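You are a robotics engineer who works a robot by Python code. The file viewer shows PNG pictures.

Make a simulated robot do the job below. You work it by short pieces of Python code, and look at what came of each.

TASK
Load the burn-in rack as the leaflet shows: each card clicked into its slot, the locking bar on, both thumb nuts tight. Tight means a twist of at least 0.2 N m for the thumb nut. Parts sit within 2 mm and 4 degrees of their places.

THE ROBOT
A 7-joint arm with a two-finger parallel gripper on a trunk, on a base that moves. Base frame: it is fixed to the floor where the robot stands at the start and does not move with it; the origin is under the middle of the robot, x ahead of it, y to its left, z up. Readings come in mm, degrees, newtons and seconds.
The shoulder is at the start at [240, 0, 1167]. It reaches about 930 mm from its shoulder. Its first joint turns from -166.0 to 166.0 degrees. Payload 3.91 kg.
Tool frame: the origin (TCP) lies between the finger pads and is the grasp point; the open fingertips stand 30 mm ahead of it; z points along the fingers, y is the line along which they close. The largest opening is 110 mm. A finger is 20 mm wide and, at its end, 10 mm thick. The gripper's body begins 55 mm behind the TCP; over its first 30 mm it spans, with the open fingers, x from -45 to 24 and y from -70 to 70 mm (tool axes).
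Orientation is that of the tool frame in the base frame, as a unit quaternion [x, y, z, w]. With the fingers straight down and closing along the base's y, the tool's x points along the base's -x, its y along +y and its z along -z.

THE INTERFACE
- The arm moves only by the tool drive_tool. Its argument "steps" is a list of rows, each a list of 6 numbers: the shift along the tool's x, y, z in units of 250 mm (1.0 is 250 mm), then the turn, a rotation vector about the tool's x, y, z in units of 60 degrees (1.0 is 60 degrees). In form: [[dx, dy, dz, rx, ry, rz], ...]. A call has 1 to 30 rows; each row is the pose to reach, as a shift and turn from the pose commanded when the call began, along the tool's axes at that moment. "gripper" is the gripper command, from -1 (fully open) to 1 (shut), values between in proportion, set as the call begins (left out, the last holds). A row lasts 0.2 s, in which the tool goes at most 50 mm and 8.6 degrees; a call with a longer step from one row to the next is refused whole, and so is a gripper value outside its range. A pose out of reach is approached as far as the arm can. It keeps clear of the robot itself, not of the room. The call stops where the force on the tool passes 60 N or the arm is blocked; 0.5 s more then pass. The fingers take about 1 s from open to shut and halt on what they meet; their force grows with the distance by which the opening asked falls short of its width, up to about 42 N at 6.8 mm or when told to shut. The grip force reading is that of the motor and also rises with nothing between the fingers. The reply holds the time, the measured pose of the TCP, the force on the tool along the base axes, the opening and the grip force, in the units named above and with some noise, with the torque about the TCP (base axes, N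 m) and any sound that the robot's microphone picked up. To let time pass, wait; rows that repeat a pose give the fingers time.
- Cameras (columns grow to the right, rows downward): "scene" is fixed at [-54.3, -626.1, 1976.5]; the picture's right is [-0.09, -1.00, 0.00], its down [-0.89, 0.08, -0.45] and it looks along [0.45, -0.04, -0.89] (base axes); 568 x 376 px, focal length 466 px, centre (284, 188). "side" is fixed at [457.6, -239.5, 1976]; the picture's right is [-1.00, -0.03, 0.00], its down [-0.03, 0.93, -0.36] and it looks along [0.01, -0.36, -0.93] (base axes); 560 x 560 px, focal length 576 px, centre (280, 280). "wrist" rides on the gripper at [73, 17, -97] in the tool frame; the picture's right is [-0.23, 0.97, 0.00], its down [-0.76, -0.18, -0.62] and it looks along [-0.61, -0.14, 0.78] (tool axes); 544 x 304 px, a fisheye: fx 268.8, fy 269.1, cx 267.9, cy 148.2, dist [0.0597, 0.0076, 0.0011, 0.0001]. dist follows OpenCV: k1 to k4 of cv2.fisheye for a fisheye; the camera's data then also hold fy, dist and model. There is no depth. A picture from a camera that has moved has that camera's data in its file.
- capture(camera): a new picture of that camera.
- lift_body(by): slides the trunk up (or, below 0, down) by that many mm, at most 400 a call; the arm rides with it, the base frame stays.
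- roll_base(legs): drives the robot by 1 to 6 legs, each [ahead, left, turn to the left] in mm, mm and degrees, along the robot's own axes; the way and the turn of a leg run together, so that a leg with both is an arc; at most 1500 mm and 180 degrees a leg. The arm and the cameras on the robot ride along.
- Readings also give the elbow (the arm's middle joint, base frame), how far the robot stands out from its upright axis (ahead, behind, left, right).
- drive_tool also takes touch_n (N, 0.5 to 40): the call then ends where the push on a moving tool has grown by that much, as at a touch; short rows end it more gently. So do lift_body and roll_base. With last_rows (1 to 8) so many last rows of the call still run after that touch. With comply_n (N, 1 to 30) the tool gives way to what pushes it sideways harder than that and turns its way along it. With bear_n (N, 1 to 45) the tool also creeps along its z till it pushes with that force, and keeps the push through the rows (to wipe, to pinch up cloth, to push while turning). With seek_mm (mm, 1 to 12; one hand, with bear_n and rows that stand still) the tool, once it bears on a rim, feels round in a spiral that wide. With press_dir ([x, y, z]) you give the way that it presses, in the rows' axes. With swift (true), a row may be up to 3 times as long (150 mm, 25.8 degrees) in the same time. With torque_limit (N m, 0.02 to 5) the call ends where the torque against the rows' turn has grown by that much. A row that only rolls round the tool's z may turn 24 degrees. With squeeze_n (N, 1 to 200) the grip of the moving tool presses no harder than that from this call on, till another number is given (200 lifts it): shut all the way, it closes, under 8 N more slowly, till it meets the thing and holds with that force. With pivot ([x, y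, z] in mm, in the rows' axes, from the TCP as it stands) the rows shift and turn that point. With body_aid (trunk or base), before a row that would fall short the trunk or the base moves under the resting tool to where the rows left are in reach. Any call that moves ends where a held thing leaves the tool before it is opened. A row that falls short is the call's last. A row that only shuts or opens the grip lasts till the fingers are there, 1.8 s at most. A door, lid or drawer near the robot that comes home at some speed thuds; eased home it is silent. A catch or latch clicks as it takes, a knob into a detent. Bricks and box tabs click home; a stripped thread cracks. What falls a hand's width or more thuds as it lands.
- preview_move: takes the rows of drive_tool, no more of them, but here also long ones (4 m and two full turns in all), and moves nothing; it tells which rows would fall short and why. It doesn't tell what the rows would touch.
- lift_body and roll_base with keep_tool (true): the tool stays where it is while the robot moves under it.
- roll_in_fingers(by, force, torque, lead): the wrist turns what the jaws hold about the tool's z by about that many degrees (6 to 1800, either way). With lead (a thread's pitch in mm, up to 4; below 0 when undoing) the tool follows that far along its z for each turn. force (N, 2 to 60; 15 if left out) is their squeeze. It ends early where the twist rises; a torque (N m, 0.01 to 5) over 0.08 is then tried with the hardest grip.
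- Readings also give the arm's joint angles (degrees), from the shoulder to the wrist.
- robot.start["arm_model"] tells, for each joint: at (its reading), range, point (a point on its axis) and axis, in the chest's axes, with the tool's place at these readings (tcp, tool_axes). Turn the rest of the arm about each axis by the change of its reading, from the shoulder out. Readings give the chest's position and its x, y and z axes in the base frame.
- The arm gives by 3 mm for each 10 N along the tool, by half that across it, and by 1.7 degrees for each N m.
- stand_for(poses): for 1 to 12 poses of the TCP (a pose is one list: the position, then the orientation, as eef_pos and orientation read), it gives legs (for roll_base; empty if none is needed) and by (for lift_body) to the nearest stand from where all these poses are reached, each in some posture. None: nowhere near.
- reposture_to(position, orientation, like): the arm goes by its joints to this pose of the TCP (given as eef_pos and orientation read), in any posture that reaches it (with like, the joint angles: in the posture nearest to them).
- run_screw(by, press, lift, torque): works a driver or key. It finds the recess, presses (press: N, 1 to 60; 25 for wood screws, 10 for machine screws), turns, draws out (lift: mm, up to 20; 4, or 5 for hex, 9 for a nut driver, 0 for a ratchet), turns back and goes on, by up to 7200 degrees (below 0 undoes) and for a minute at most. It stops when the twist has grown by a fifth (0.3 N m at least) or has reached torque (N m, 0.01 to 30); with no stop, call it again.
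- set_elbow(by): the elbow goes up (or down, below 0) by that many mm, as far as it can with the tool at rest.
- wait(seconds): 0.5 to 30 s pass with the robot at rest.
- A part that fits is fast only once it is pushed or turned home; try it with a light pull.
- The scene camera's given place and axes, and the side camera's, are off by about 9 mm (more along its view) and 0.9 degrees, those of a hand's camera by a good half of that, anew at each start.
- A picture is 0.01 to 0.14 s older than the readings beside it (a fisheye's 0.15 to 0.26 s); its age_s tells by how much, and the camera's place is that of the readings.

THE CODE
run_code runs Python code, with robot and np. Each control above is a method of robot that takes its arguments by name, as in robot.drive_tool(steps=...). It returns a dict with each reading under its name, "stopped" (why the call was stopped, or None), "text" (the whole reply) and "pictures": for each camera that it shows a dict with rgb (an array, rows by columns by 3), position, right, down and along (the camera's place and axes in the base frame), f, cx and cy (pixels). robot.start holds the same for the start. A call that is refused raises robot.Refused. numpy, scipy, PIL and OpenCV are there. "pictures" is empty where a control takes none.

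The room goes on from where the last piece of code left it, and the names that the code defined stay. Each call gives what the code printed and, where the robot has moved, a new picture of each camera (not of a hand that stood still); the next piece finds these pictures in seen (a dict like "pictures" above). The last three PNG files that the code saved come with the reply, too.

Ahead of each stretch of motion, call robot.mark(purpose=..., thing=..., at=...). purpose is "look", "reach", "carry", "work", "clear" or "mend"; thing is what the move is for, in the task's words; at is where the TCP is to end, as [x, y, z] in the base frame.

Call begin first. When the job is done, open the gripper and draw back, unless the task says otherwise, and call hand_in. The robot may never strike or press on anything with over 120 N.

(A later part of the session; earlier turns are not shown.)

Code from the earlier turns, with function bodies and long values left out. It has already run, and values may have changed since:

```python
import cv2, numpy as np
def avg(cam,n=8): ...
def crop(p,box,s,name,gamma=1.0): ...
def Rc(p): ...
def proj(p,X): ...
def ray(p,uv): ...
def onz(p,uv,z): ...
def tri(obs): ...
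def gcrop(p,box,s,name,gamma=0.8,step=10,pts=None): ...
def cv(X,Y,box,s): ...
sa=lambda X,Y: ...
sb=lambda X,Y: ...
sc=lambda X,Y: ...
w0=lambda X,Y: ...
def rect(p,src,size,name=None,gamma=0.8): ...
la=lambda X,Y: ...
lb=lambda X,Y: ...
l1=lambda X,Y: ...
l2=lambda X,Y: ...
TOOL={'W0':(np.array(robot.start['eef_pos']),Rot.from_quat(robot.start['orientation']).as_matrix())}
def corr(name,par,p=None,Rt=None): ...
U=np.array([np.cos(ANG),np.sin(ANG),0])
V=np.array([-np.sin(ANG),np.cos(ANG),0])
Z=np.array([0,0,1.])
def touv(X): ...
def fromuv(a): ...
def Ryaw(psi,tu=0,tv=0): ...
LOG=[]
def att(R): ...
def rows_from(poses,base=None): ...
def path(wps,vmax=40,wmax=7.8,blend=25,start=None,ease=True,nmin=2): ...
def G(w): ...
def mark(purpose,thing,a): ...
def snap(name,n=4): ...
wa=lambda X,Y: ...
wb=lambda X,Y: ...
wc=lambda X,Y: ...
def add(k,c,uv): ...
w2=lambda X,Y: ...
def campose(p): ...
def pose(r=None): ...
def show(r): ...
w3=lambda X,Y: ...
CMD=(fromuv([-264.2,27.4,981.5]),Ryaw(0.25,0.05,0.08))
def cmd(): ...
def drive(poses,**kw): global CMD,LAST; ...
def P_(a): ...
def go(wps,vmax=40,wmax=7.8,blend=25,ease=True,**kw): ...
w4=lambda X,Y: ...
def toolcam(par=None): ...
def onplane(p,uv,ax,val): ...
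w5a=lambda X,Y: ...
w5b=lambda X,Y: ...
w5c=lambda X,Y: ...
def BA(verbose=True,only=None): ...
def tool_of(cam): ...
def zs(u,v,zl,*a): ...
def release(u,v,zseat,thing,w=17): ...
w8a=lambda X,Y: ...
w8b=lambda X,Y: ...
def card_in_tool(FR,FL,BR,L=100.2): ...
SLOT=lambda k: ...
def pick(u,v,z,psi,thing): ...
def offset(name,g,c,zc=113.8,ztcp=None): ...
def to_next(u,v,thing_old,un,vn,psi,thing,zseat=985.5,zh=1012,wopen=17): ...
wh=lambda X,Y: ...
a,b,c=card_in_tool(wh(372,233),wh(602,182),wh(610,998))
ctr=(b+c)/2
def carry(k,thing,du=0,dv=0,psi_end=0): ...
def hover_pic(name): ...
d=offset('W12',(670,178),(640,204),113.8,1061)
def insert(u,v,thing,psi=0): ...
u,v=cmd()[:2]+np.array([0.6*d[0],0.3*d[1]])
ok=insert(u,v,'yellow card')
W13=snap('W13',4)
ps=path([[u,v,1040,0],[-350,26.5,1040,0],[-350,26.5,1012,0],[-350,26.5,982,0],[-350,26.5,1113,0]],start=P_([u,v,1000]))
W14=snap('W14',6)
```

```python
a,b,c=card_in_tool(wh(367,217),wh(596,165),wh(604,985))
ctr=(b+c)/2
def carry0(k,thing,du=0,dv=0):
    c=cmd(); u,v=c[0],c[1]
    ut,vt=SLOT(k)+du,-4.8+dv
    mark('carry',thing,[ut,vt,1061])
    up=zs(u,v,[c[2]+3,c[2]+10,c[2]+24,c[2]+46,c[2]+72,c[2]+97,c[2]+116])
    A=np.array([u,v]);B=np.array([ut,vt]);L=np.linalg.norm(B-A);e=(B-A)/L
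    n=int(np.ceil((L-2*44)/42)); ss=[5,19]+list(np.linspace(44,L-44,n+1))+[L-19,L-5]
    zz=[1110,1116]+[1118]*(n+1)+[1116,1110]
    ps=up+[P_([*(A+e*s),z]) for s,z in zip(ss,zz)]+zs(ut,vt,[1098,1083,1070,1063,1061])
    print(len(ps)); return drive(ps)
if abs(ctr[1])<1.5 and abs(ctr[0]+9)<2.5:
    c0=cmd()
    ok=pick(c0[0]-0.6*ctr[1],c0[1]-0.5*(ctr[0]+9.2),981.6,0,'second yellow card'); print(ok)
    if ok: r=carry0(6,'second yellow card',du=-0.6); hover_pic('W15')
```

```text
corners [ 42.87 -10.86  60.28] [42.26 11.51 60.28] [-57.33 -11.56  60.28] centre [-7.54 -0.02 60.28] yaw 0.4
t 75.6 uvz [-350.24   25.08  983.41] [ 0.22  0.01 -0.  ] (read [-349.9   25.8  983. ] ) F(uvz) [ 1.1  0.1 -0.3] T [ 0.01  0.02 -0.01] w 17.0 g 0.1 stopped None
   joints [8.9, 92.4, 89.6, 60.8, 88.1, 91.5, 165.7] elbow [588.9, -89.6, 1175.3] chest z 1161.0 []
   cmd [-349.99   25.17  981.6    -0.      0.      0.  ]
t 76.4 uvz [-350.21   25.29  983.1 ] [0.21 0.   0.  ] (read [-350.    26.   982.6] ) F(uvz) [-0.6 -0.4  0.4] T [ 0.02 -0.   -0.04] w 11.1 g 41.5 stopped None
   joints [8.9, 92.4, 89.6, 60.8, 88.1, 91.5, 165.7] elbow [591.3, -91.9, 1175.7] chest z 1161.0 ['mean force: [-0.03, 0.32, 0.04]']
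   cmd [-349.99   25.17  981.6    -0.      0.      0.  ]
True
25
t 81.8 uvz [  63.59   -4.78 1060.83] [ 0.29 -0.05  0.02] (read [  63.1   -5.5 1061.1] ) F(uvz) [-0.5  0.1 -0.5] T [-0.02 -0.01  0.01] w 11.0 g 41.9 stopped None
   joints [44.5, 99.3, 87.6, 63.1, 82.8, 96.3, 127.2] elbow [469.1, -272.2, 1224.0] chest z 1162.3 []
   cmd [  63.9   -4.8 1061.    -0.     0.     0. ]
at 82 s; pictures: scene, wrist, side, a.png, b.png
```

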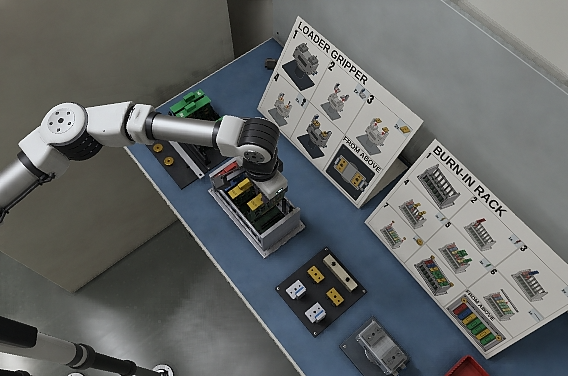

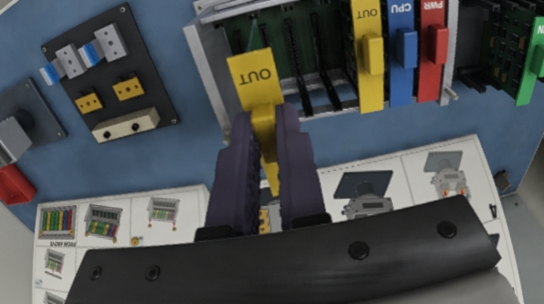

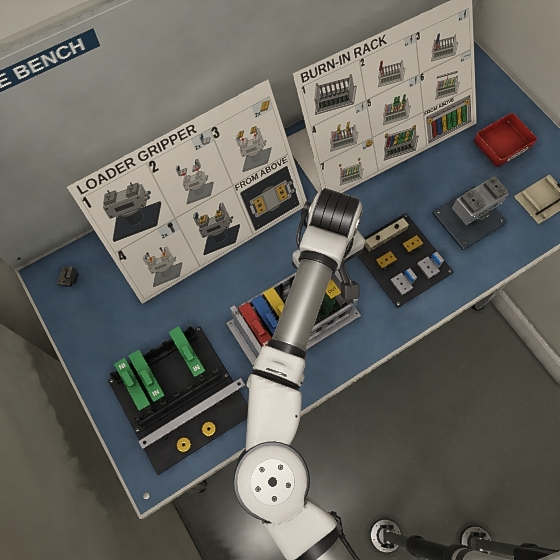

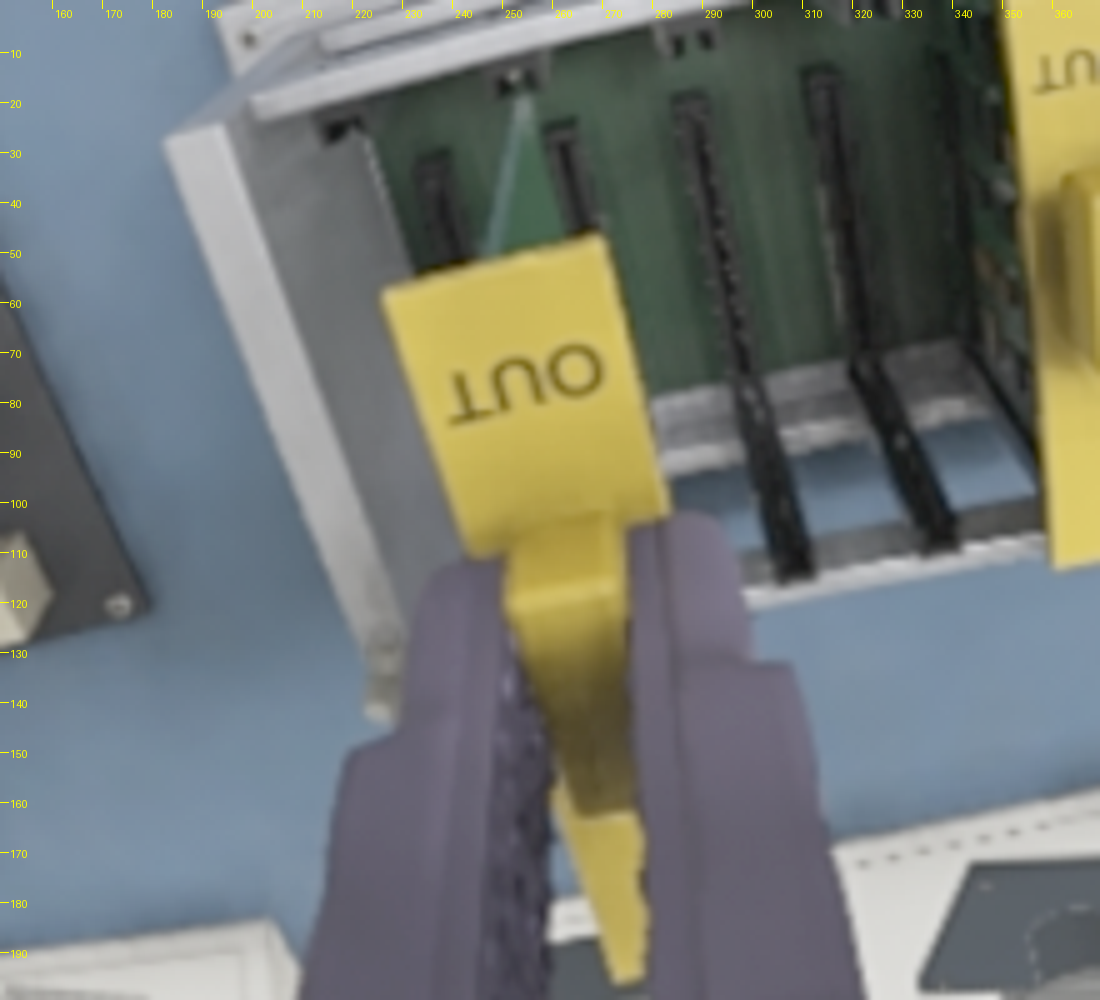

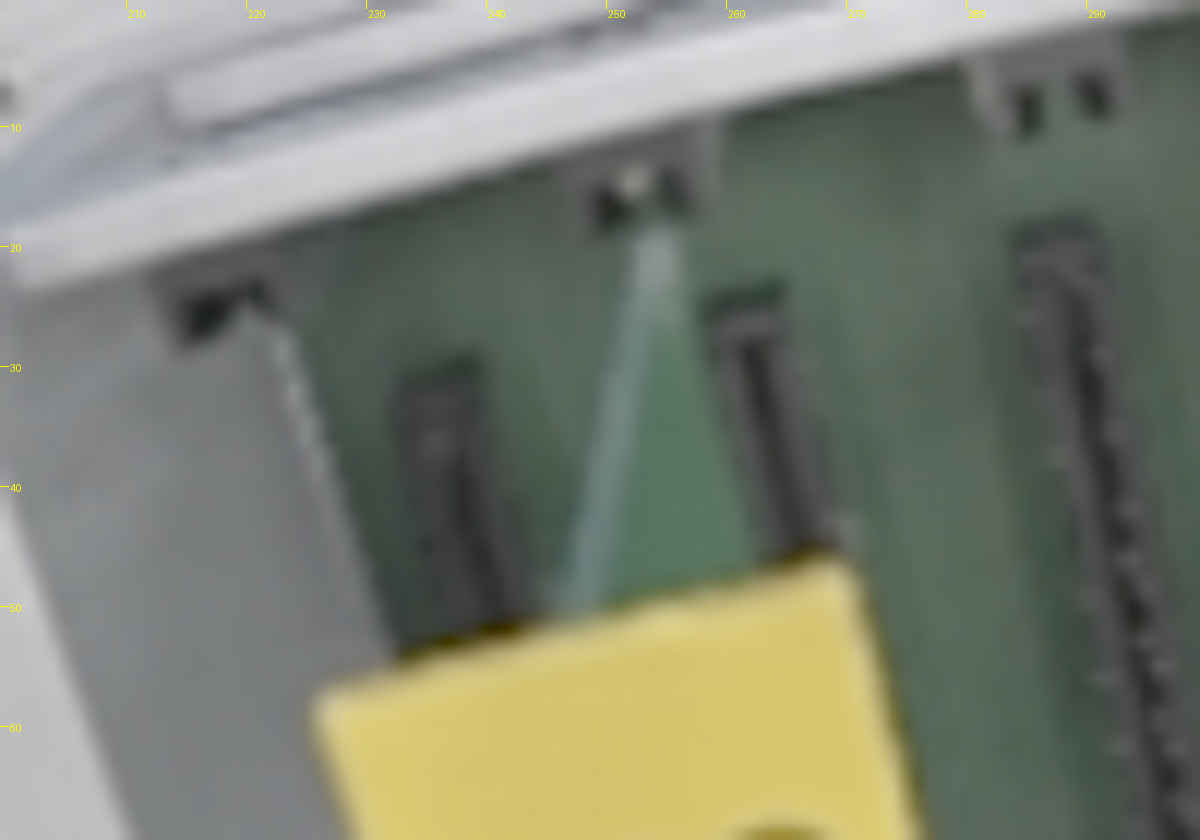

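```python
wq=lambda X,Y:cv(X,Y,(150,0),5)
a,b,c=card_in_tool(wq(380,292),wq(603,233),wq(616,986))
d=offset('W15',(637,172),(655,228),114,1061)
u,v=cmd()[:2]+np.array([0.7*d[0],0])
v=np.clip(4.6+((b+c)/2)[0],-6.2,-4)
print(u,v)
ok=insert(u,v,'second yellow card'); print(ok)
W16=snap('W16',4); gcrop(W16,(150,0,390,220),5,'a.png',gamma=0.6)
```

```text
corners [ 40.05 -10.58  28.88] [40.35 11.29 28.88] [-60.15 -10.91  28.88] centre [-9.9   0.19 28.88] yaw 0.18
guide [ 64.52 -46.73 939.5 ] corner [ 63.69 -44.21 947.03] in tool [ 39.33   0.05 114.  ] offset [ 0.83 -2.52 -7.53]
64.48316114689398 -5.30048463519922
t 83.6 uvz [  64.8    -6.08 1052.81] [ 0.3  -0.33 -0.1 ] (read [  66.    -4.6 1052.3] ) F(uvz) [-0.2 -2.2  0.4] T [-0.2  -0.04  0.02] w 11.0 g 42.3 stopped stopped in row 7: the force on the tool changed by as much as was asked; the commanded pose now lies on the row's line, as far along as the tool got
   joints [44.7, 98.6, 88.0, 63.2, 83.0, 95.7, 127.1] elbow [469.4, -276.1, 1219.9] chest z 1162.3 ["stopped in row 7: the force on the tool changed by as much as was asked; the commanded pose now lies on the row's line, as far along as the tool got"]
   cmd [  64.48   -5.3  1052.55   -0.      0.      0.  ]
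STOPPED HIGH
False
at 84 s; pictures: scene, wrist, side, a.png
```

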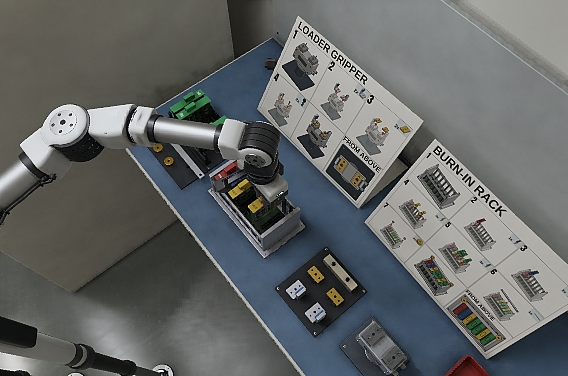

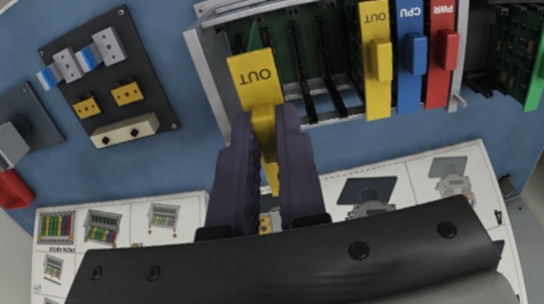

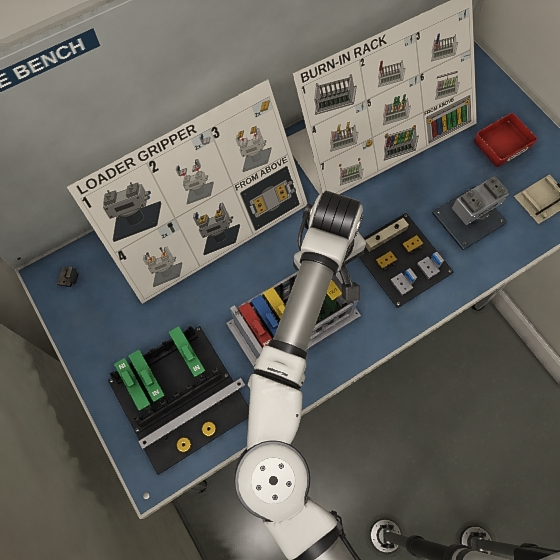

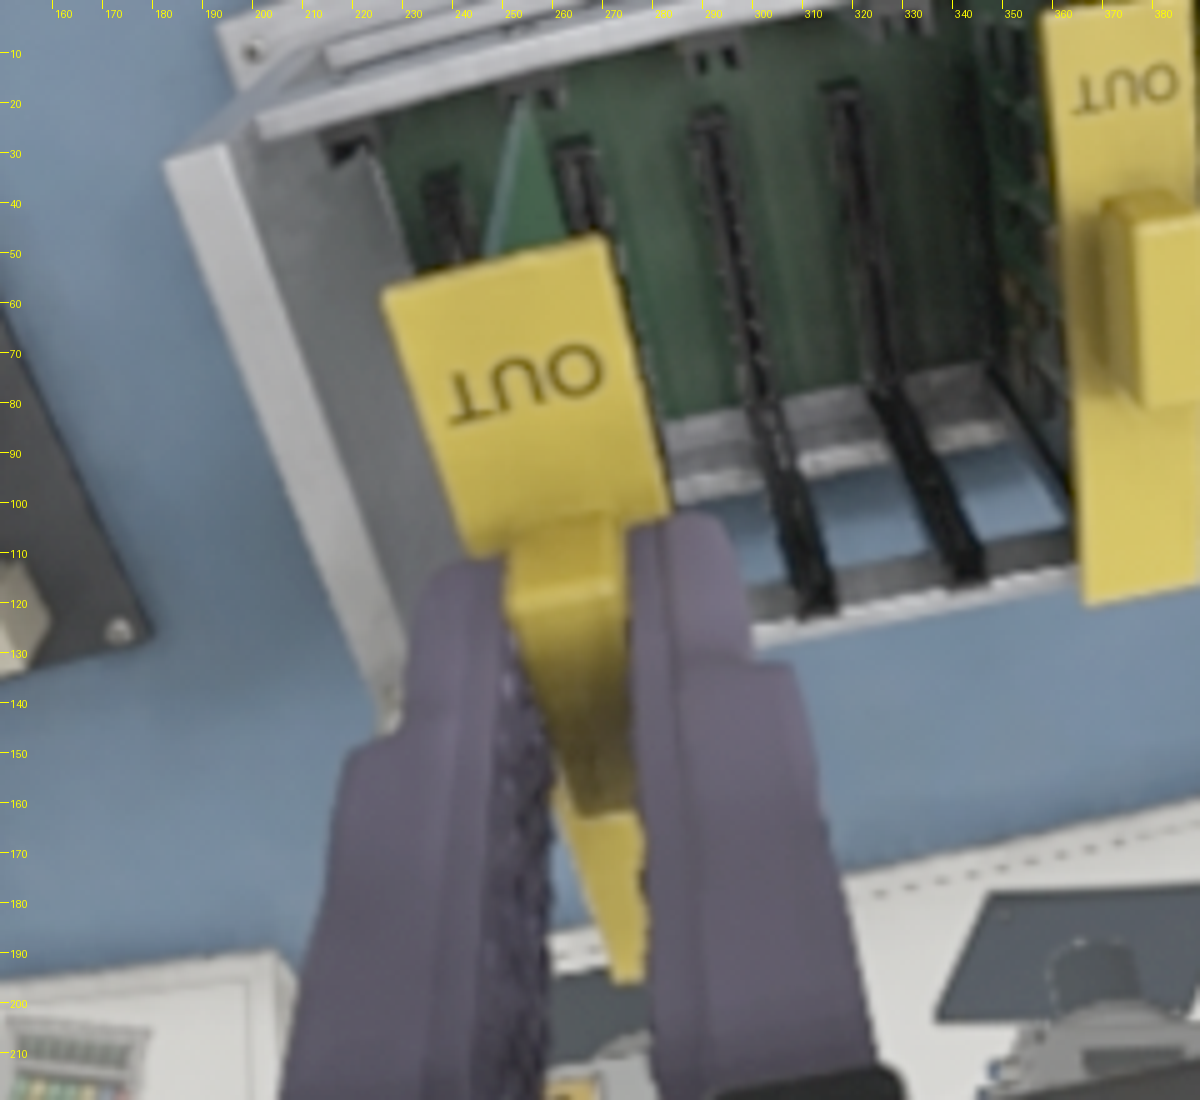

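```python
def insert(u,v,thing,psi=0):
    mark('carry',thing,[u,v,992])
    z0=cmd()[2]
    zl=[z for z in [1060,1058,1055.5,1052.5,1050.5,1048,1045,1040,1035,1030,1025,1020,1015,1010,1005,1001,998,995.5,993,991,989,987] if z<z0+0.5]
    r=drive(zs(u,v,zl,psi),touch_n=9)
    z=cmd()[2]
    if z>995: print('STOPPED HIGH'); return False
    mark('work',thing,[u,v,986])
    r=drive(zs(u,v,np.linspace(z-1.5,977,8),psi),touch_n=30)
    return 'snap' in r['text'] or 'snap' in LOG[-2]['text']
u,v=64.3,-6.3
ok=insert(u,v,'second yellow card'); print(ok)
W16=snap('W16',4); gcrop(W16,(150,0,390,220),5,'a.png',gamma=0.6)
```

```text
t 87.7 uvz [ 65.2   -7.21 993.17] [ 0.17  0.27 -0.09] (read [ 64.8  -7.5 992. ] ) F(uvz) [-1.5 -0.7  7. ] T [ 0.12  0.   -0.03] w 11.0 g 41.6 stopped None
   joints [43.5, 94.2, 90.9, 66.3, 86.0, 90.7, 125.8] elbow [472.5, -270.5, 1188.7] chest z 1162.5 []
   cmd [ 64.3  -6.3 987.   -0.    0.    0. ]
t 89.5 uvz [ 65.1   -6.16 986.38] [0.1  0.08 0.08] (read [ 63.8  -6.3 985.8] ) F(uvz) [-1.3 -3.3 16.9] T [-0.14  0.11 -0.06] w 11.0 g 41.9 stopped None
   joints [43.8, 93.7, 91.3, 65.6, 86.1, 90.4, 126.2] elbow [472.7, -273.2, 1185.1] chest z 1163.8 ['heard: snap']
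   cmd [ 64.3  -6.3 977.   -0.    0.    0. ]
True
at 90 s; pictures: scene, wrist, side, a.png
```

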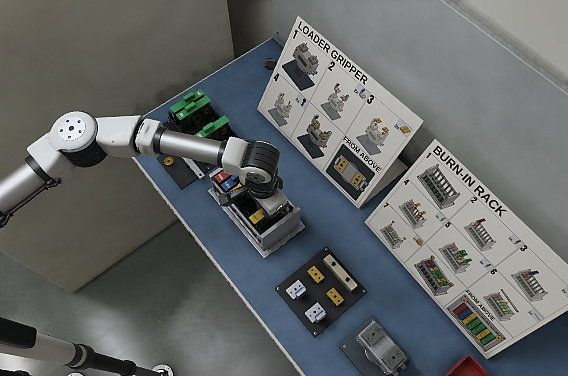

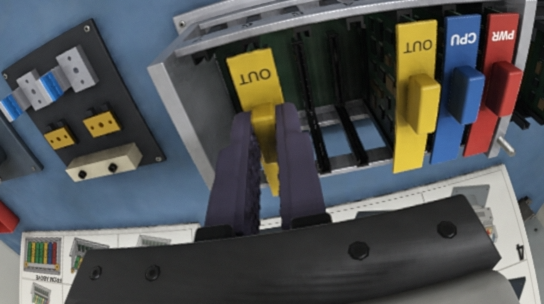

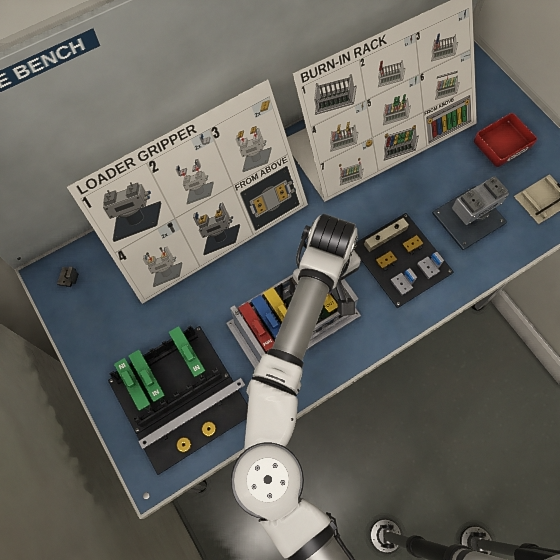

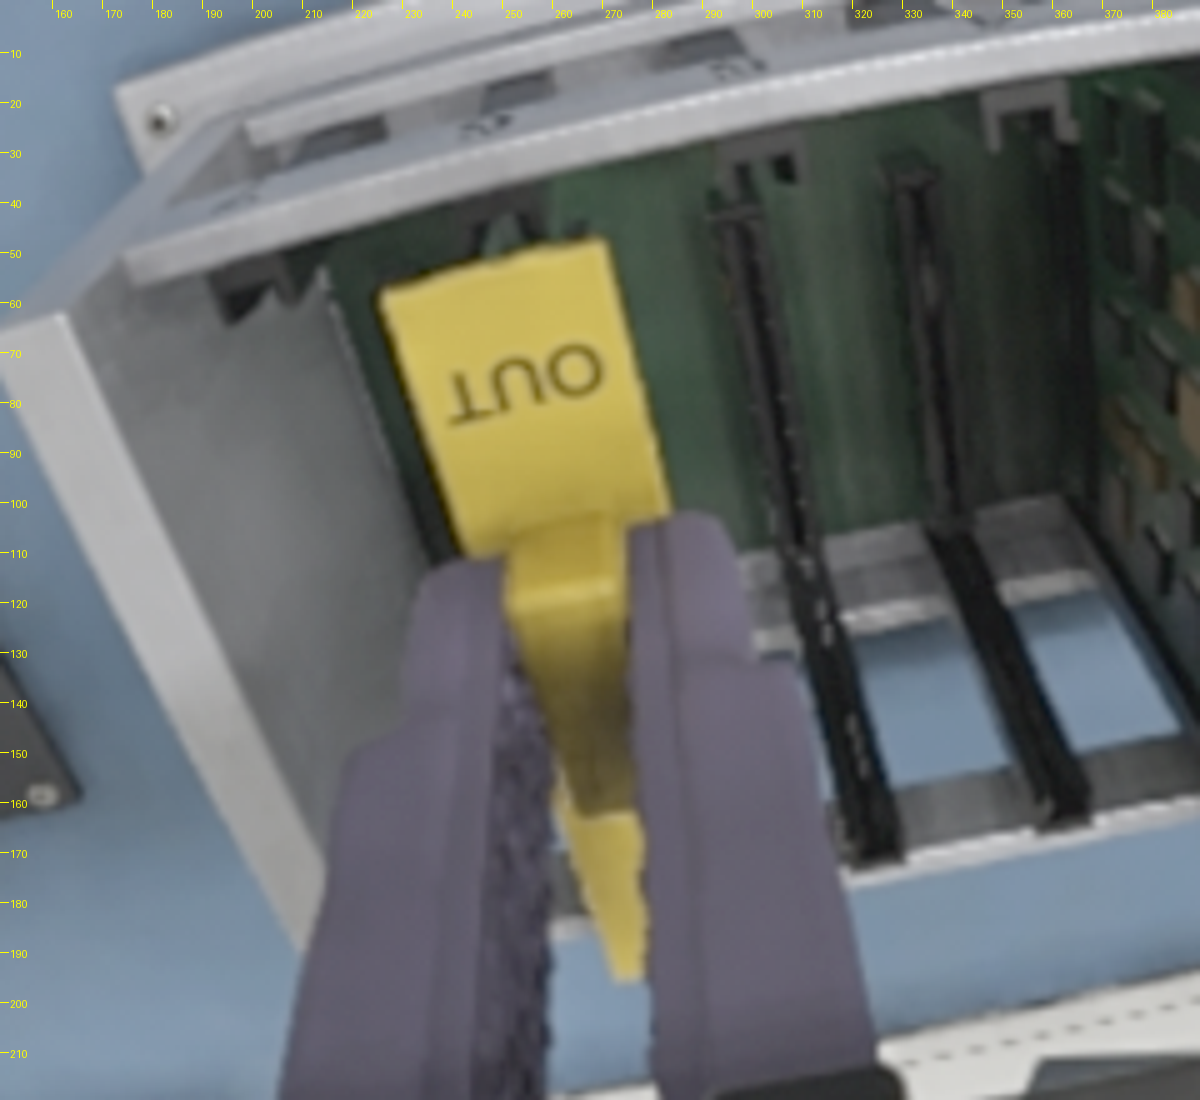

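```python
r=to_next(u,v,'second yellow card',-210.0,25.8,0,'green card')
W17=snap('W17',6); gcrop(W17,(170,0,350,200),6,'a.png',gamma=0.7)
```

```text
t 90.2 uvz [ 65.18  -6.08 986.41] [0.12 0.03 0.09] (read [ 63.9  -6.2 985.8] ) F(uvz) [-1.5 -0.7  0.8] T [-0.04 -0.06 -0.09] w 11.0 g 42.0 stopped None
   joints [43.7, 93.8, 91.2, 65.9, 86.0, 90.5, 126.0] elbow [476.6, -275.8, 1185.6] chest z 1162.4 []
   cmd [ 64.3  -6.3 986.2  -0.    0.    0. ]
5 10 [[58.0, -6.0, 1036.0, -0.0], [22.0, -1.0, 1040.0, -0.0], [-14.0, 3.0, 1040.0, -0.0], [-50.0, 7.0, 1040.0, -0.0], [-86.0, 11.0, 1040.0, -0.0], [-123.0, 16.0, 1040.0, -0.0], [-159.0, 20.0, 1040.0, -0.0], [-195.0, 24.0, 1040.0, -0.0], [-210.0, 26.0, 1014.0, -0.0], [-210.0, 26.0, 1012.0, -0.0]]
t 92.3 uvz [  66.46   -5.68 1002.16] [ 0.02 -0.04 -0.02] (read [  66.8   -5.3 1002. ] ) F(uvz) [ 0.  -1.4 -0.7] T [0.01 0.   0.05] w 16.8 g 0.0 stopped None
   joints [44.1, 95.0, 90.4, 65.2, 85.2, 91.7, 126.2] elbow [472.1, -273.1, 1195.7] chest z 1162.6 []
   cmd [  64.3   -6.3 1001.5   -0.     0.     0. ]
t 94.6 uvz [-208.63   25.07 1014.14] [ 0.1  -0.05 -0.04] (read [-208.3   24.5 1013.7] ) F(uvz) [ 1.2  0.2 -0.5] T [0. 0. 0.] w 16.8 g 0.0 stopped None
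   joints [17.3, 95.5, 89.3, 68.6, 85.1, 92.7, 149.5] elbow [571.2, -142.0, 1197.8] chest z 1162.7 []
   cmd [-210.    25.8 1012.    -0.     0.     0. ]
at 95 s; pictures: scene, wrist, side, a.png
```

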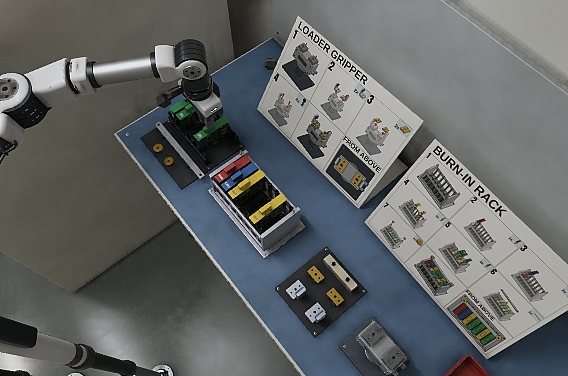

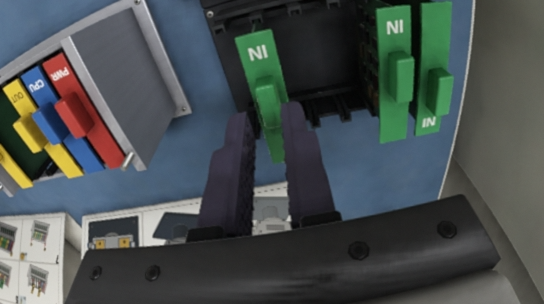

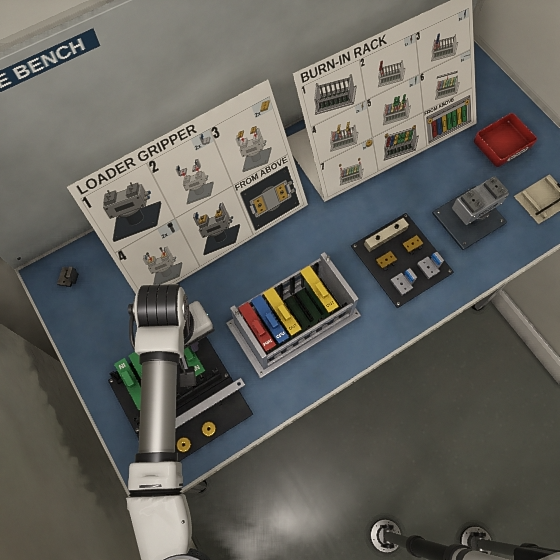

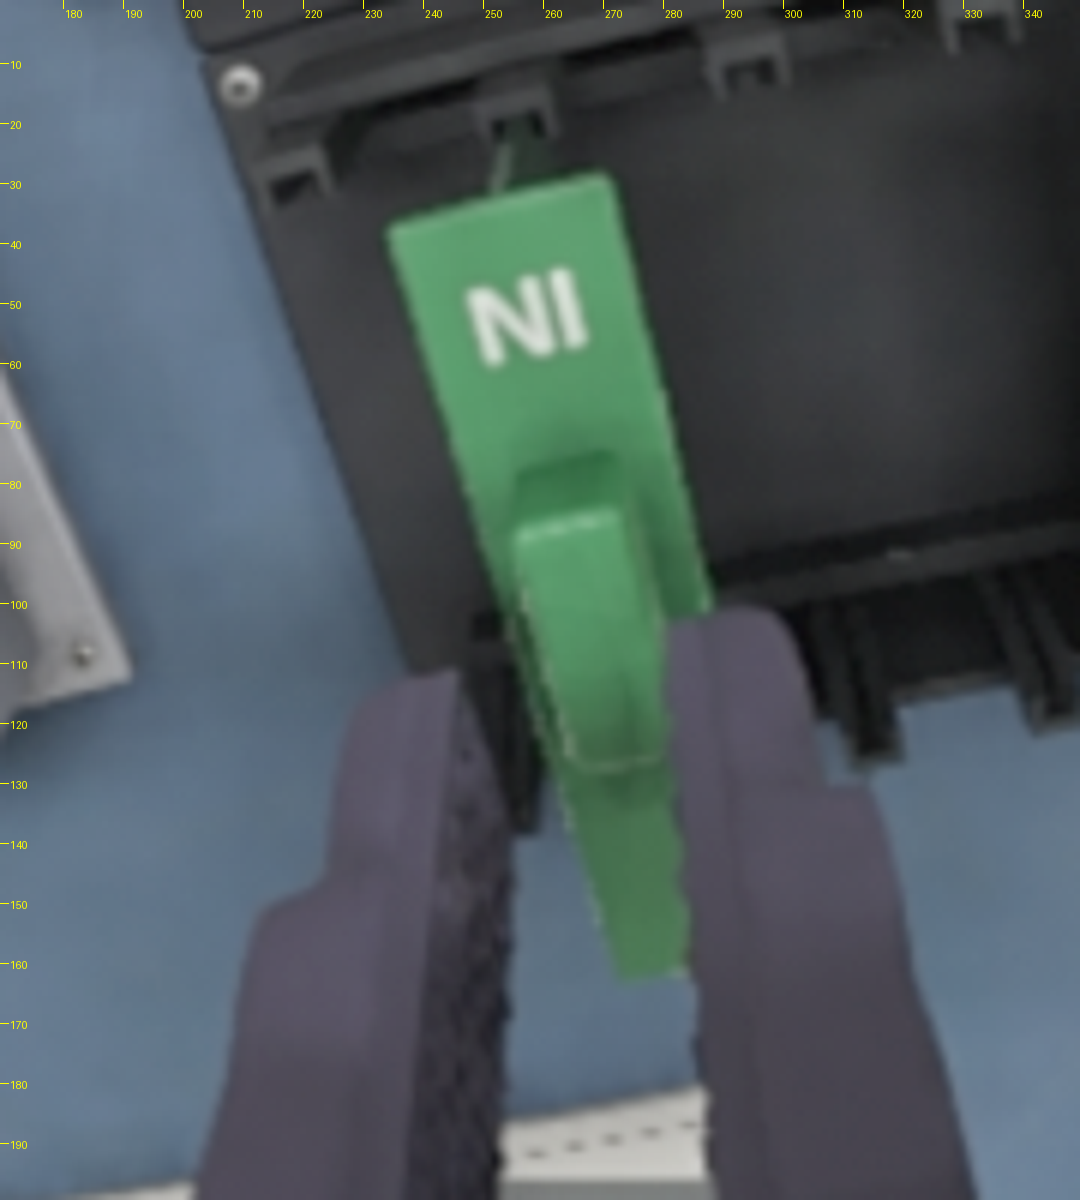

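```python
a,b,c=card_in_tool(wh(385,227),wh(611,171),wh(619,985))
ctr=(b+c)/2
CMD=(CMD[0]+1.3*U-0.3*V+1.2*Z,CMD[1])
c0=cmd()
ok=pick(c0[0]-0.9*ctr[1],c0[1]-0.6*(ctr[0]+9.0),981.9,0,'green card'); print(ok)
if ok: r=carry0(4,'green card',du=0,dv=-0.3); hover_pic('W18')
```

```text
corners [41.11 -9.74 61.76] [41.02 12.7  61.76] [-59.09  -9.96  61.76] centre [-9.04  1.37 61.76] yaw 0.13
t 96.5 uvz [-211.22   25.34  981.21] [ 0.09  0.   -0.01] (read [-211.5   25.6  981.5] ) F(uvz) [-1.1  0.2  1.1] T [ 0.03 -0.02 -0.03] w 16.9 g 0.2 stopped None
   joints [16.9, 93.2, 90.9, 69.1, 86.7, 90.3, 149.6] elbow [572.6, -138.8, 1183.2] chest z 1162.7 []
   cmd [-209.93   25.52  981.9    -0.      0.      0.  ]
t 97.1 uvz [-211.11   25.29  981.24] [0.07 0.04 0.04] (read [-211.4   25.5  981.5] ) F(uvz) [-1.   0.5  3.1] T [ 0.03  0.03 -0.01] w 10.9 g 42.1 stopped None
   joints [16.9, 93.2, 91.0, 69.2, 86.8, 90.2, 149.5] elbow [574.5, -136.7, 1184.5] chest z 1162.7 ['mean force: [0.71, -0.06, 1.97]']
   cmd [-209.93   25.52  981.9    -0.      0.      0.  ]
True
21
t 101.7 uvz [   6.82   -3.67 1060.95] [0.05 0.12 0.02] (read [   7.4   -3.3 1061.2] ) F(uvz) [-0.4 -0.2 -0.7] T [-0.02  0.01  0.  ] w 10.8 g 41.7 stopped None
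   joints [36.9, 100.1, 88.3, 68.5, 81.2, 95.2, 129.5] elbow [502.1, -240.0, 1226.2] chest z 1162.6 []
   cmd [   8.5   -5.1 1061.    -0.     0.     0. ]
at 102 s; pictures: scene, wrist, side, a.png, b.png
```

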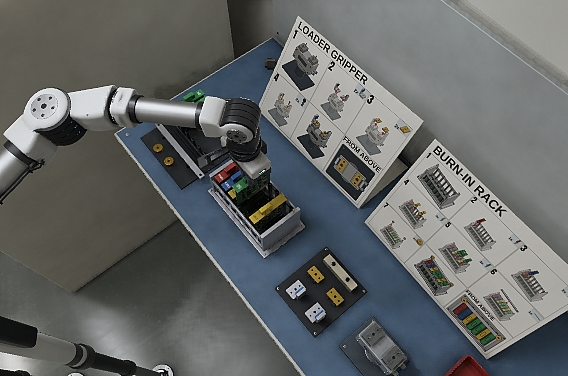

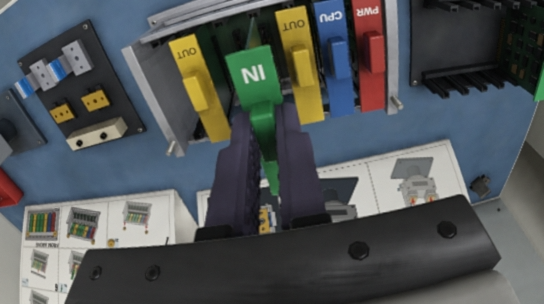

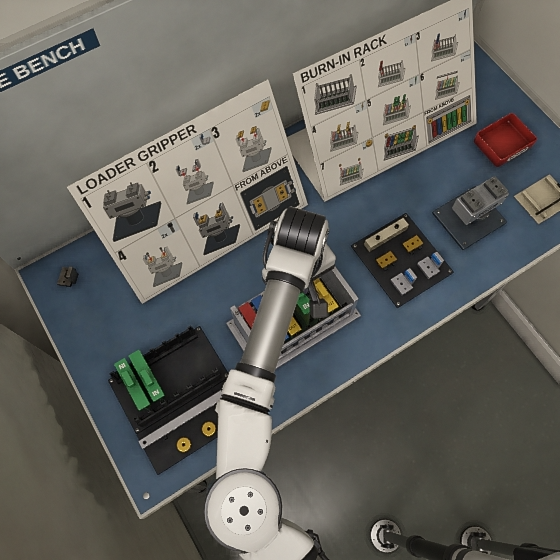

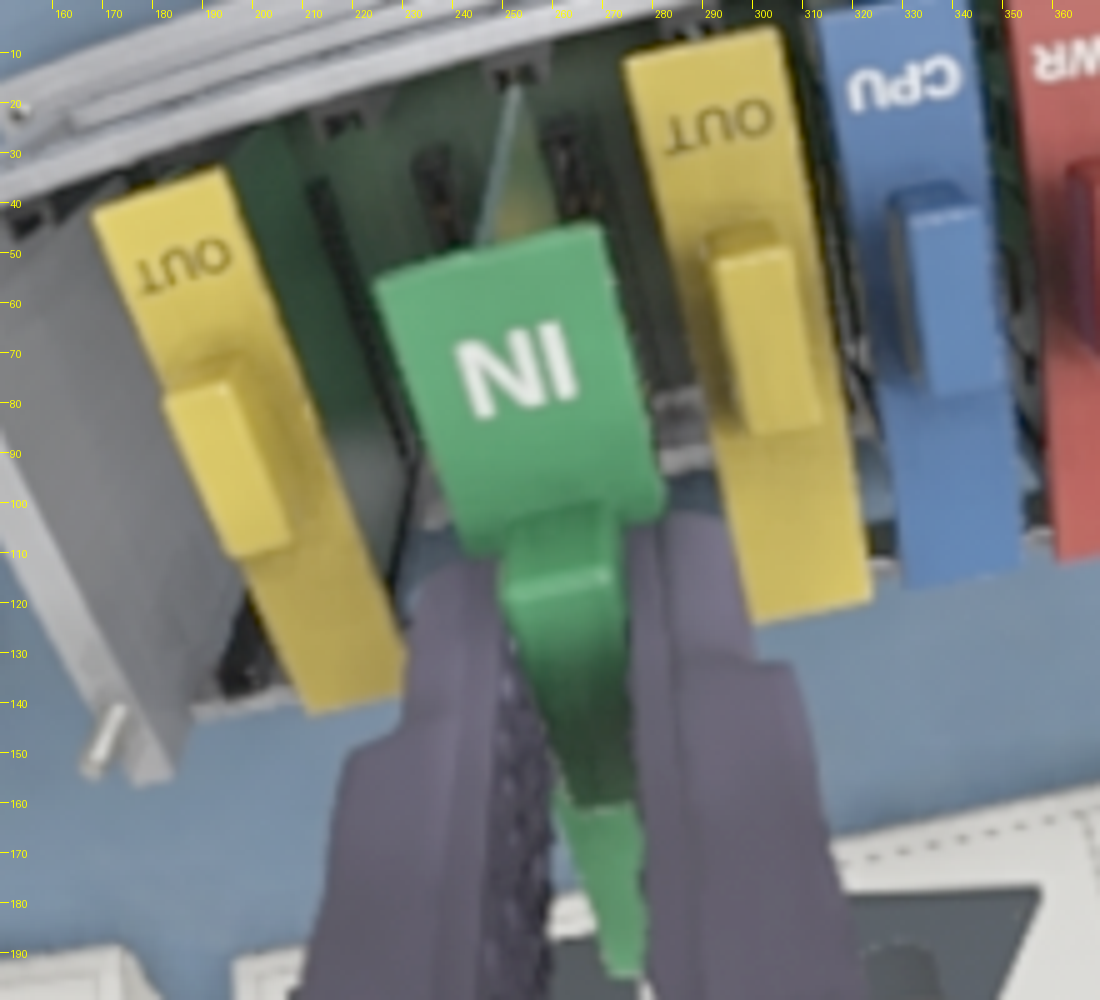

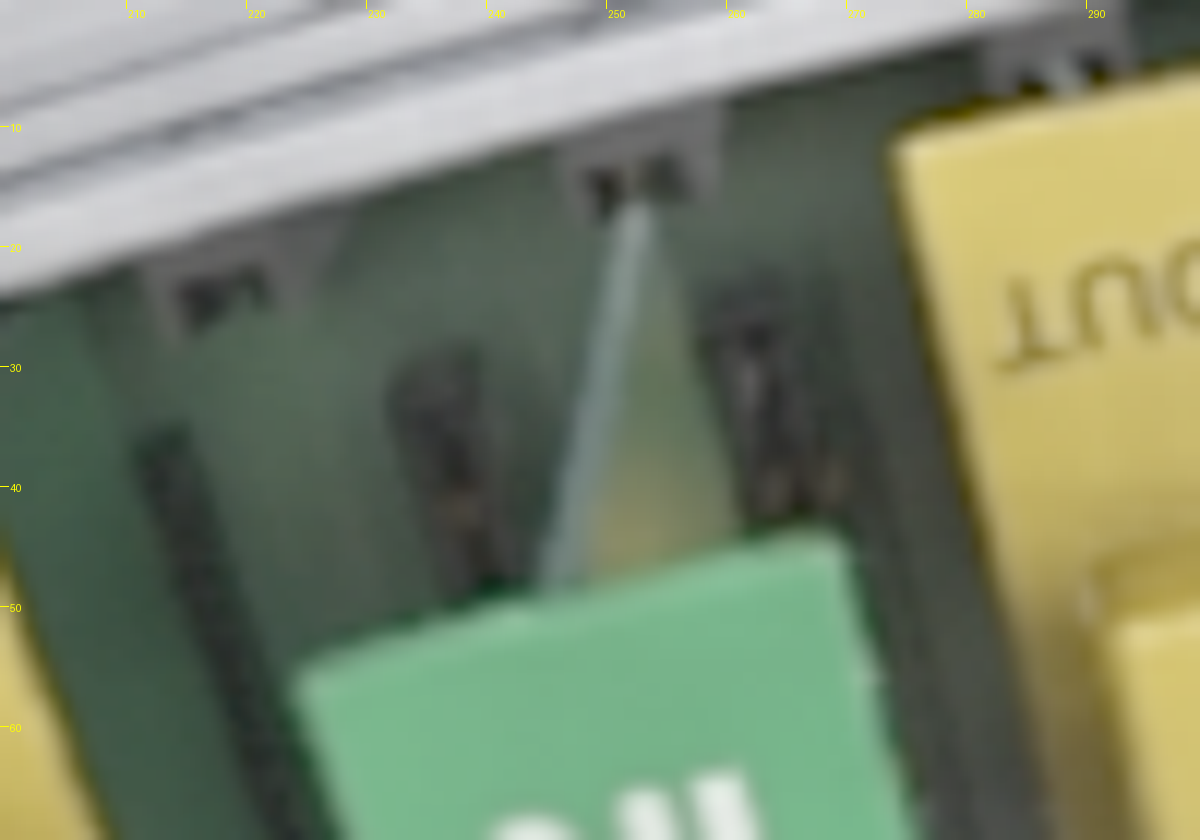

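```python
d=offset('W18',(636,162),(637,203),113.6,1061)
u,v=cmd()[:2]+np.array([0.8*d[0],0.55*d[1]])
print(u,v)
ok=insert(u,v,'green card'); print(ok)
W19=snap('W19',4); gcrop(W19,(150,0,390,220),4,'b.png',gamma=0.6)
if ok:
    r=to_next(u,v,'green card',-293.6,25.6,0,'second green card')
    W20=snap('W20',6); gcrop(W20,(170,0,350,200),6,'a.png',gamma=0.7)
```

```text
guide [  7.47 -45.94 939.5 ] corner [  7.41 -44.66 947.31] in tool [ 41.23  -0.59 113.6 ] offset [ 0.06 -1.27 -7.81]
8.551293435588871 -5.800842880875095
t 106.8 uvz [  8.03  -6.01 991.09] [0.15 0.17 0.1 ] (read [  8.9  -5.6 990.1] ) F(uvz) [1.1 0.8 0.8] T [-0.03 -0.05 -0.01] w 10.8 g 41.7 stopped stopped in row 22: the force on the tool changed by as much as was asked; the commanded pose now lies on the row's line, as far along as the tool got
   joints [36.0, 95.1, 91.9, 71.6, 84.7, 89.7, 128.1] elbow [507.4, -238.5, 1193.8] chest z 1162.6 ["stopped in row 22: the force on the tool changed by as much as was asked; the commanded pose now lies on the row's line, as far along as the tool got"]
   cmd [  8.55  -5.8  990.59  -0.     0.     0.  ]
t 108.8 uvz [  8.59  -6.07 986.42] [ 0.03  0.7  -0.08] (read [  8.3  -5.6 985.5] ) F(uvz) [ 1.5  1.7 12.5] T [ 0.2  -0.04 -0.09] w 10.8 g 41.7 stopped None
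   joints [35.6, 94.6, 92.1, 72.4, 85.4, 88.9, 127.8] elbow [513.3, -235.9, 1190.3] chest z 1162.7 ['heard: snap']
   cmd [  8.55  -5.8  977.    -0.     0.     0.  ]
True
t 109.5 uvz [  8.38  -4.99 986.21] [-0.08  0.03 -0.24] (read [  8.3  -4.3 985.1] ) F(uvz) [ 1.4 -0.2 -2.7] T [ 0.05 -0.07 -0.09] w 10.8 g 42.0 stopped None
   joints [35.8, 94.7, 92.1, 71.7, 84.9, 89.3, 128.3] elbow [509.7, -237.6, 1190.7] chest z 1162.4 []
   cmd [  8.55  -5.8  986.2   -0.     0.     0.  ]
5 10 [[-1.0, -5.0, 1038.0, -0.0], [-40.0, -1.0, 1040.0, -0.0], [-79.0, 3.0, 1040.0, -0.0], [-118.0, 7.0, 1040.0, -0.0], [-158.0, 11.0, 1040.0, -0.0], [-197.0, 16.0, 1040.0, -0.0], [-236.0, 20.0, 1040.0, -0.0], [-276.0, 24.0, 1040.0, -0.0], [-294.0, 26.0, 1014.0, -0.0], [-294.0, 26.0, 1012.0, -0.0]]
t 111.2 uvz [   6.6    -4.29 1002.71] [-0.14  0.01 -0.  ] (read [   8.6   -5.7 1000.9] ) F(uvz) [ 0.  -0.1 -0.5] T [ 0.01 -0.04  0.  ] w 17.2 g 0.0 stopped None
   joints [36.0, 95.9, 91.2, 71.4, 84.0, 90.6, 128.4] elbow [504.8, -239.5, 1199.8] chest z 1162.6 []
   cmd [   8.55   -5.8  1001.5    -0.      0.      0.  ]
t 113.6 uvz [-293.68   27.24 1012.39] [-0.14  0.09 -0.28] (read [-293.6   25.6 1012.2] ) F(uvz) [0.1 0.4 0. ] T [0.03 0.01 0.  ] w 17.2 g 0.0 stopped None
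   joints [11.7, 95.8, 90.2, 64.5, 84.5, 92.2, 159.5] elbow [586.1, -105.2, 1200.7] chest z 1162.7 []
   cmd [-293.6   25.6 1012.    -0.     0.     0. ]
at 114 s; pictures: scene, wrist, side, b.png, a.png
```

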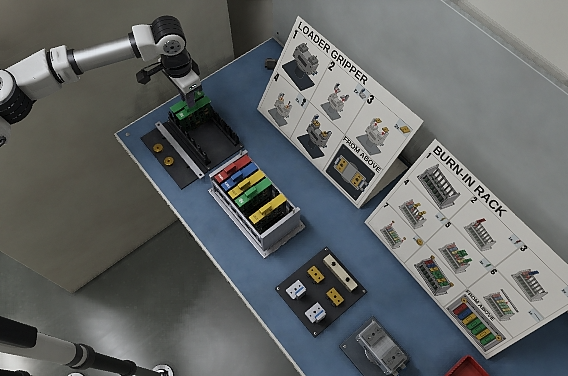

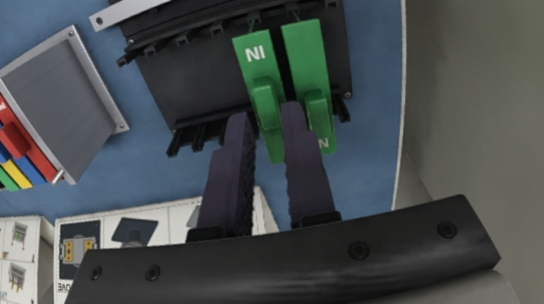

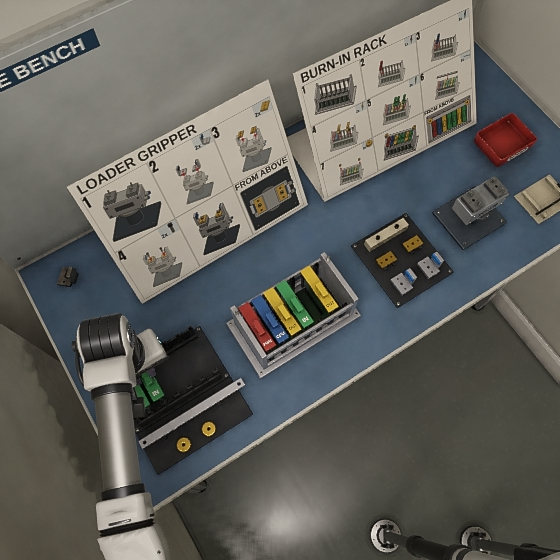

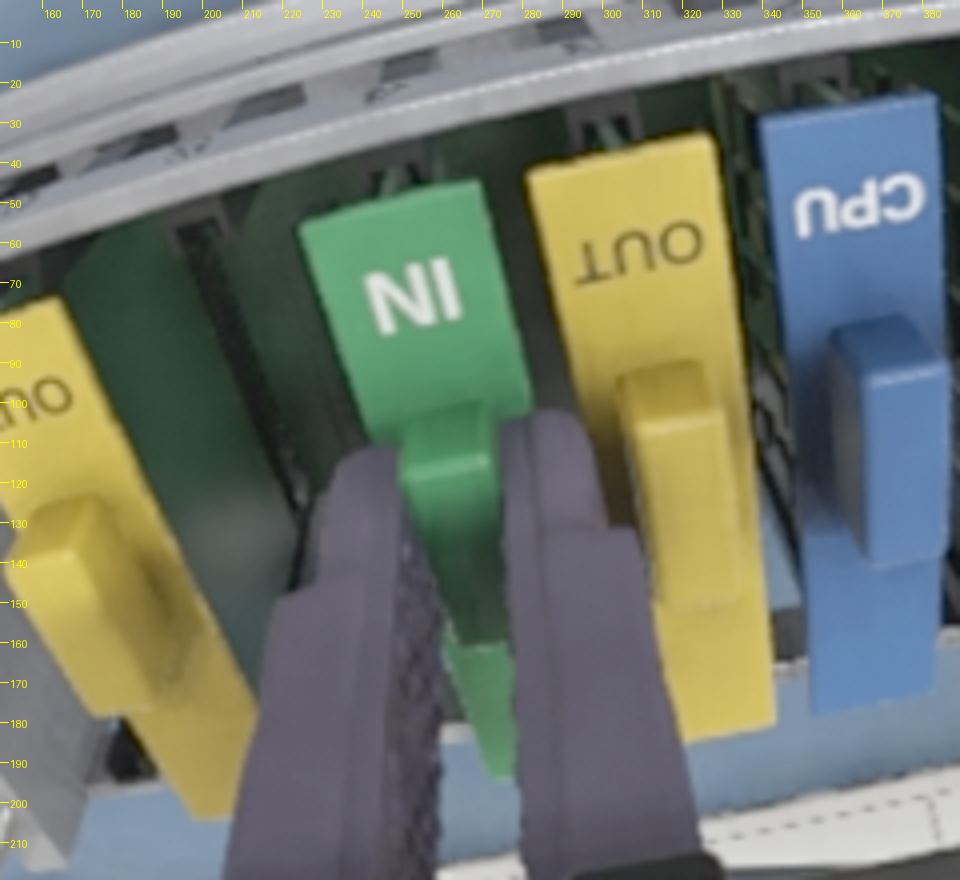

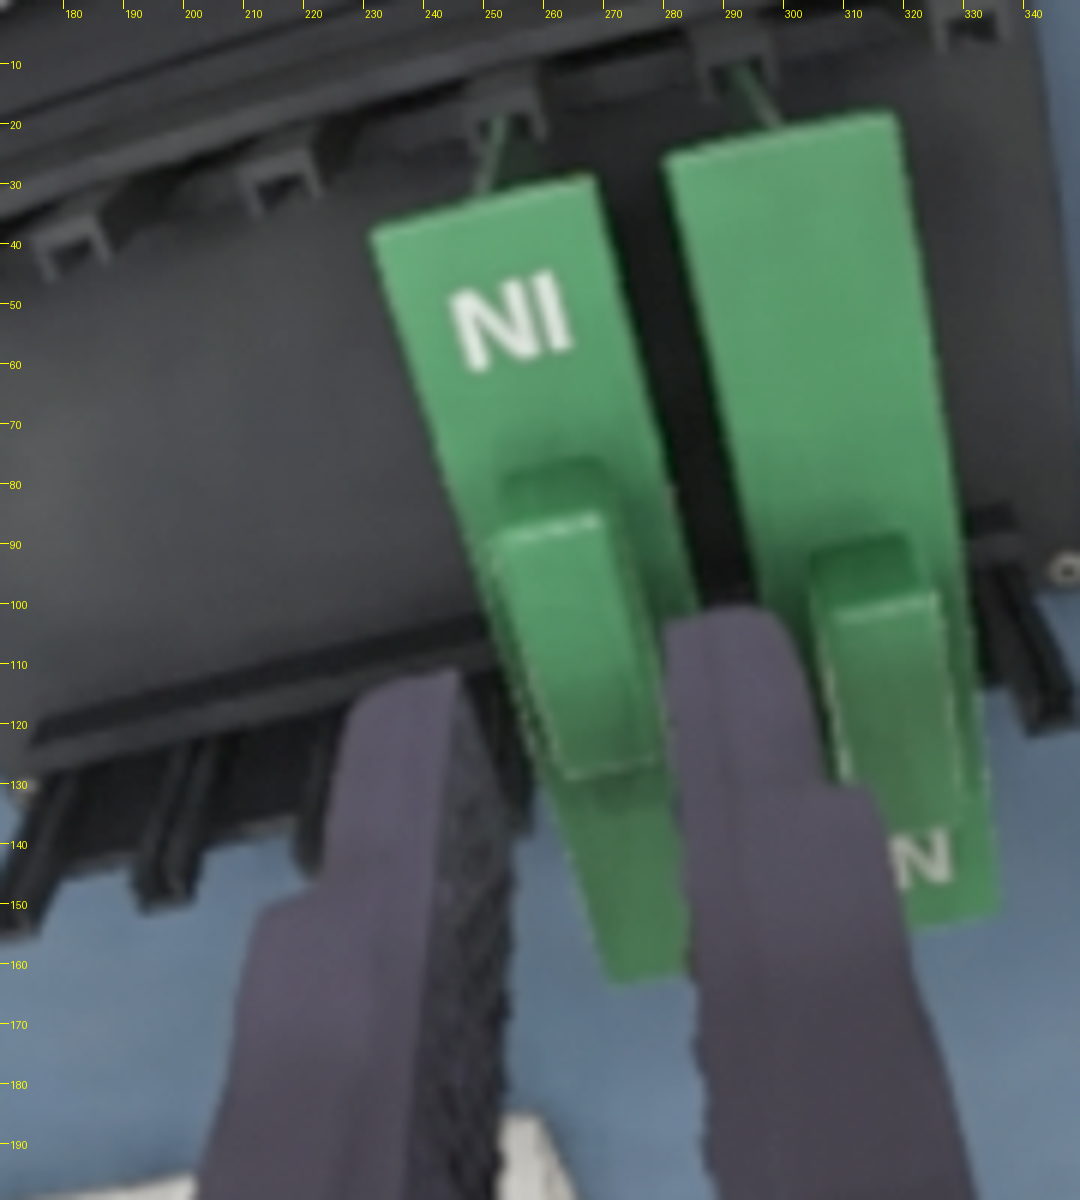

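```python
a,b,c=card_in_tool(wh(368,231),wh(595,172),wh(609,988))
ctr=(b+c)/2
c0=cmd()
ok=pick(c0[0]-0.7*ctr[1],c0[1]-0.6*(ctr[0]+9.0),982.2,0,'second green card'); print(ok)
if ok: r=carry0(5,'second green card',du=0,dv=-0.5); hover_pic('W21')
```

```text
corners [ 41.25 -11.38  61.38] [41.37 11.21 61.38] [-58.95 -11.27  61.38] centre [-8.79 -0.03 61.38] yaw -0.07
t 115.6 uvz [-294.23   24.51  982.71] [-0.11  0.12 -0.18] (read [-292.7   24.3  981.1] ) F(uvz) [ 1.1  1.3 -0.8] T [ 0.03  0.02 -0.05] w 17.2 g 0.1 stopped None
   joints [11.2, 93.6, 91.7, 65.7, 85.9, 89.8, 159.0] elbow [585.5, -102.2, 1185.7] chest z 1162.7 []
   cmd [-293.58   25.47  982.2    -0.      0.      0.  ]
t 116.4 uvz [-294.32   24.58  982.61] [-0.11  0.12 -0.17] (read [-292.7   24.2  981.1] ) F(uvz) [-0.1 -0.2  0.4] T [0.01 0.03 0.  ] w 10.7 g 42.2 stopped None
   joints [11.2, 93.6, 91.7, 65.7, 85.9, 89.8, 159.0] elbow [585.5, -102.2, 1185.7] chest z 1162.7 ['mean force: [-0.28, 0.25, -0.02]']
   cmd [-293.58   25.47  982.2    -0.      0.      0.  ]
True
23
t 121.3 uvz [  35.03   -3.55 1061.51] [-0.03  0.16 -0.01] (read [  35.6   -4.1 1061. ] ) F(uvz) [ 0.3  0.3 -0.6] T [0.01 0.01 0.01] w 10.7 g 42.1 stopped None
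   joints [40.5, 100.9, 89.7, 66.2, 80.2, 94.5, 128.6] elbow [487.7, -256.1, 1231.6] chest z 1162.7 []
   cmd [  36.5   -5.3 1061.    -0.     0.     0. ]
at 121 s; pictures: scene, wrist, side, a.png, b.png
```

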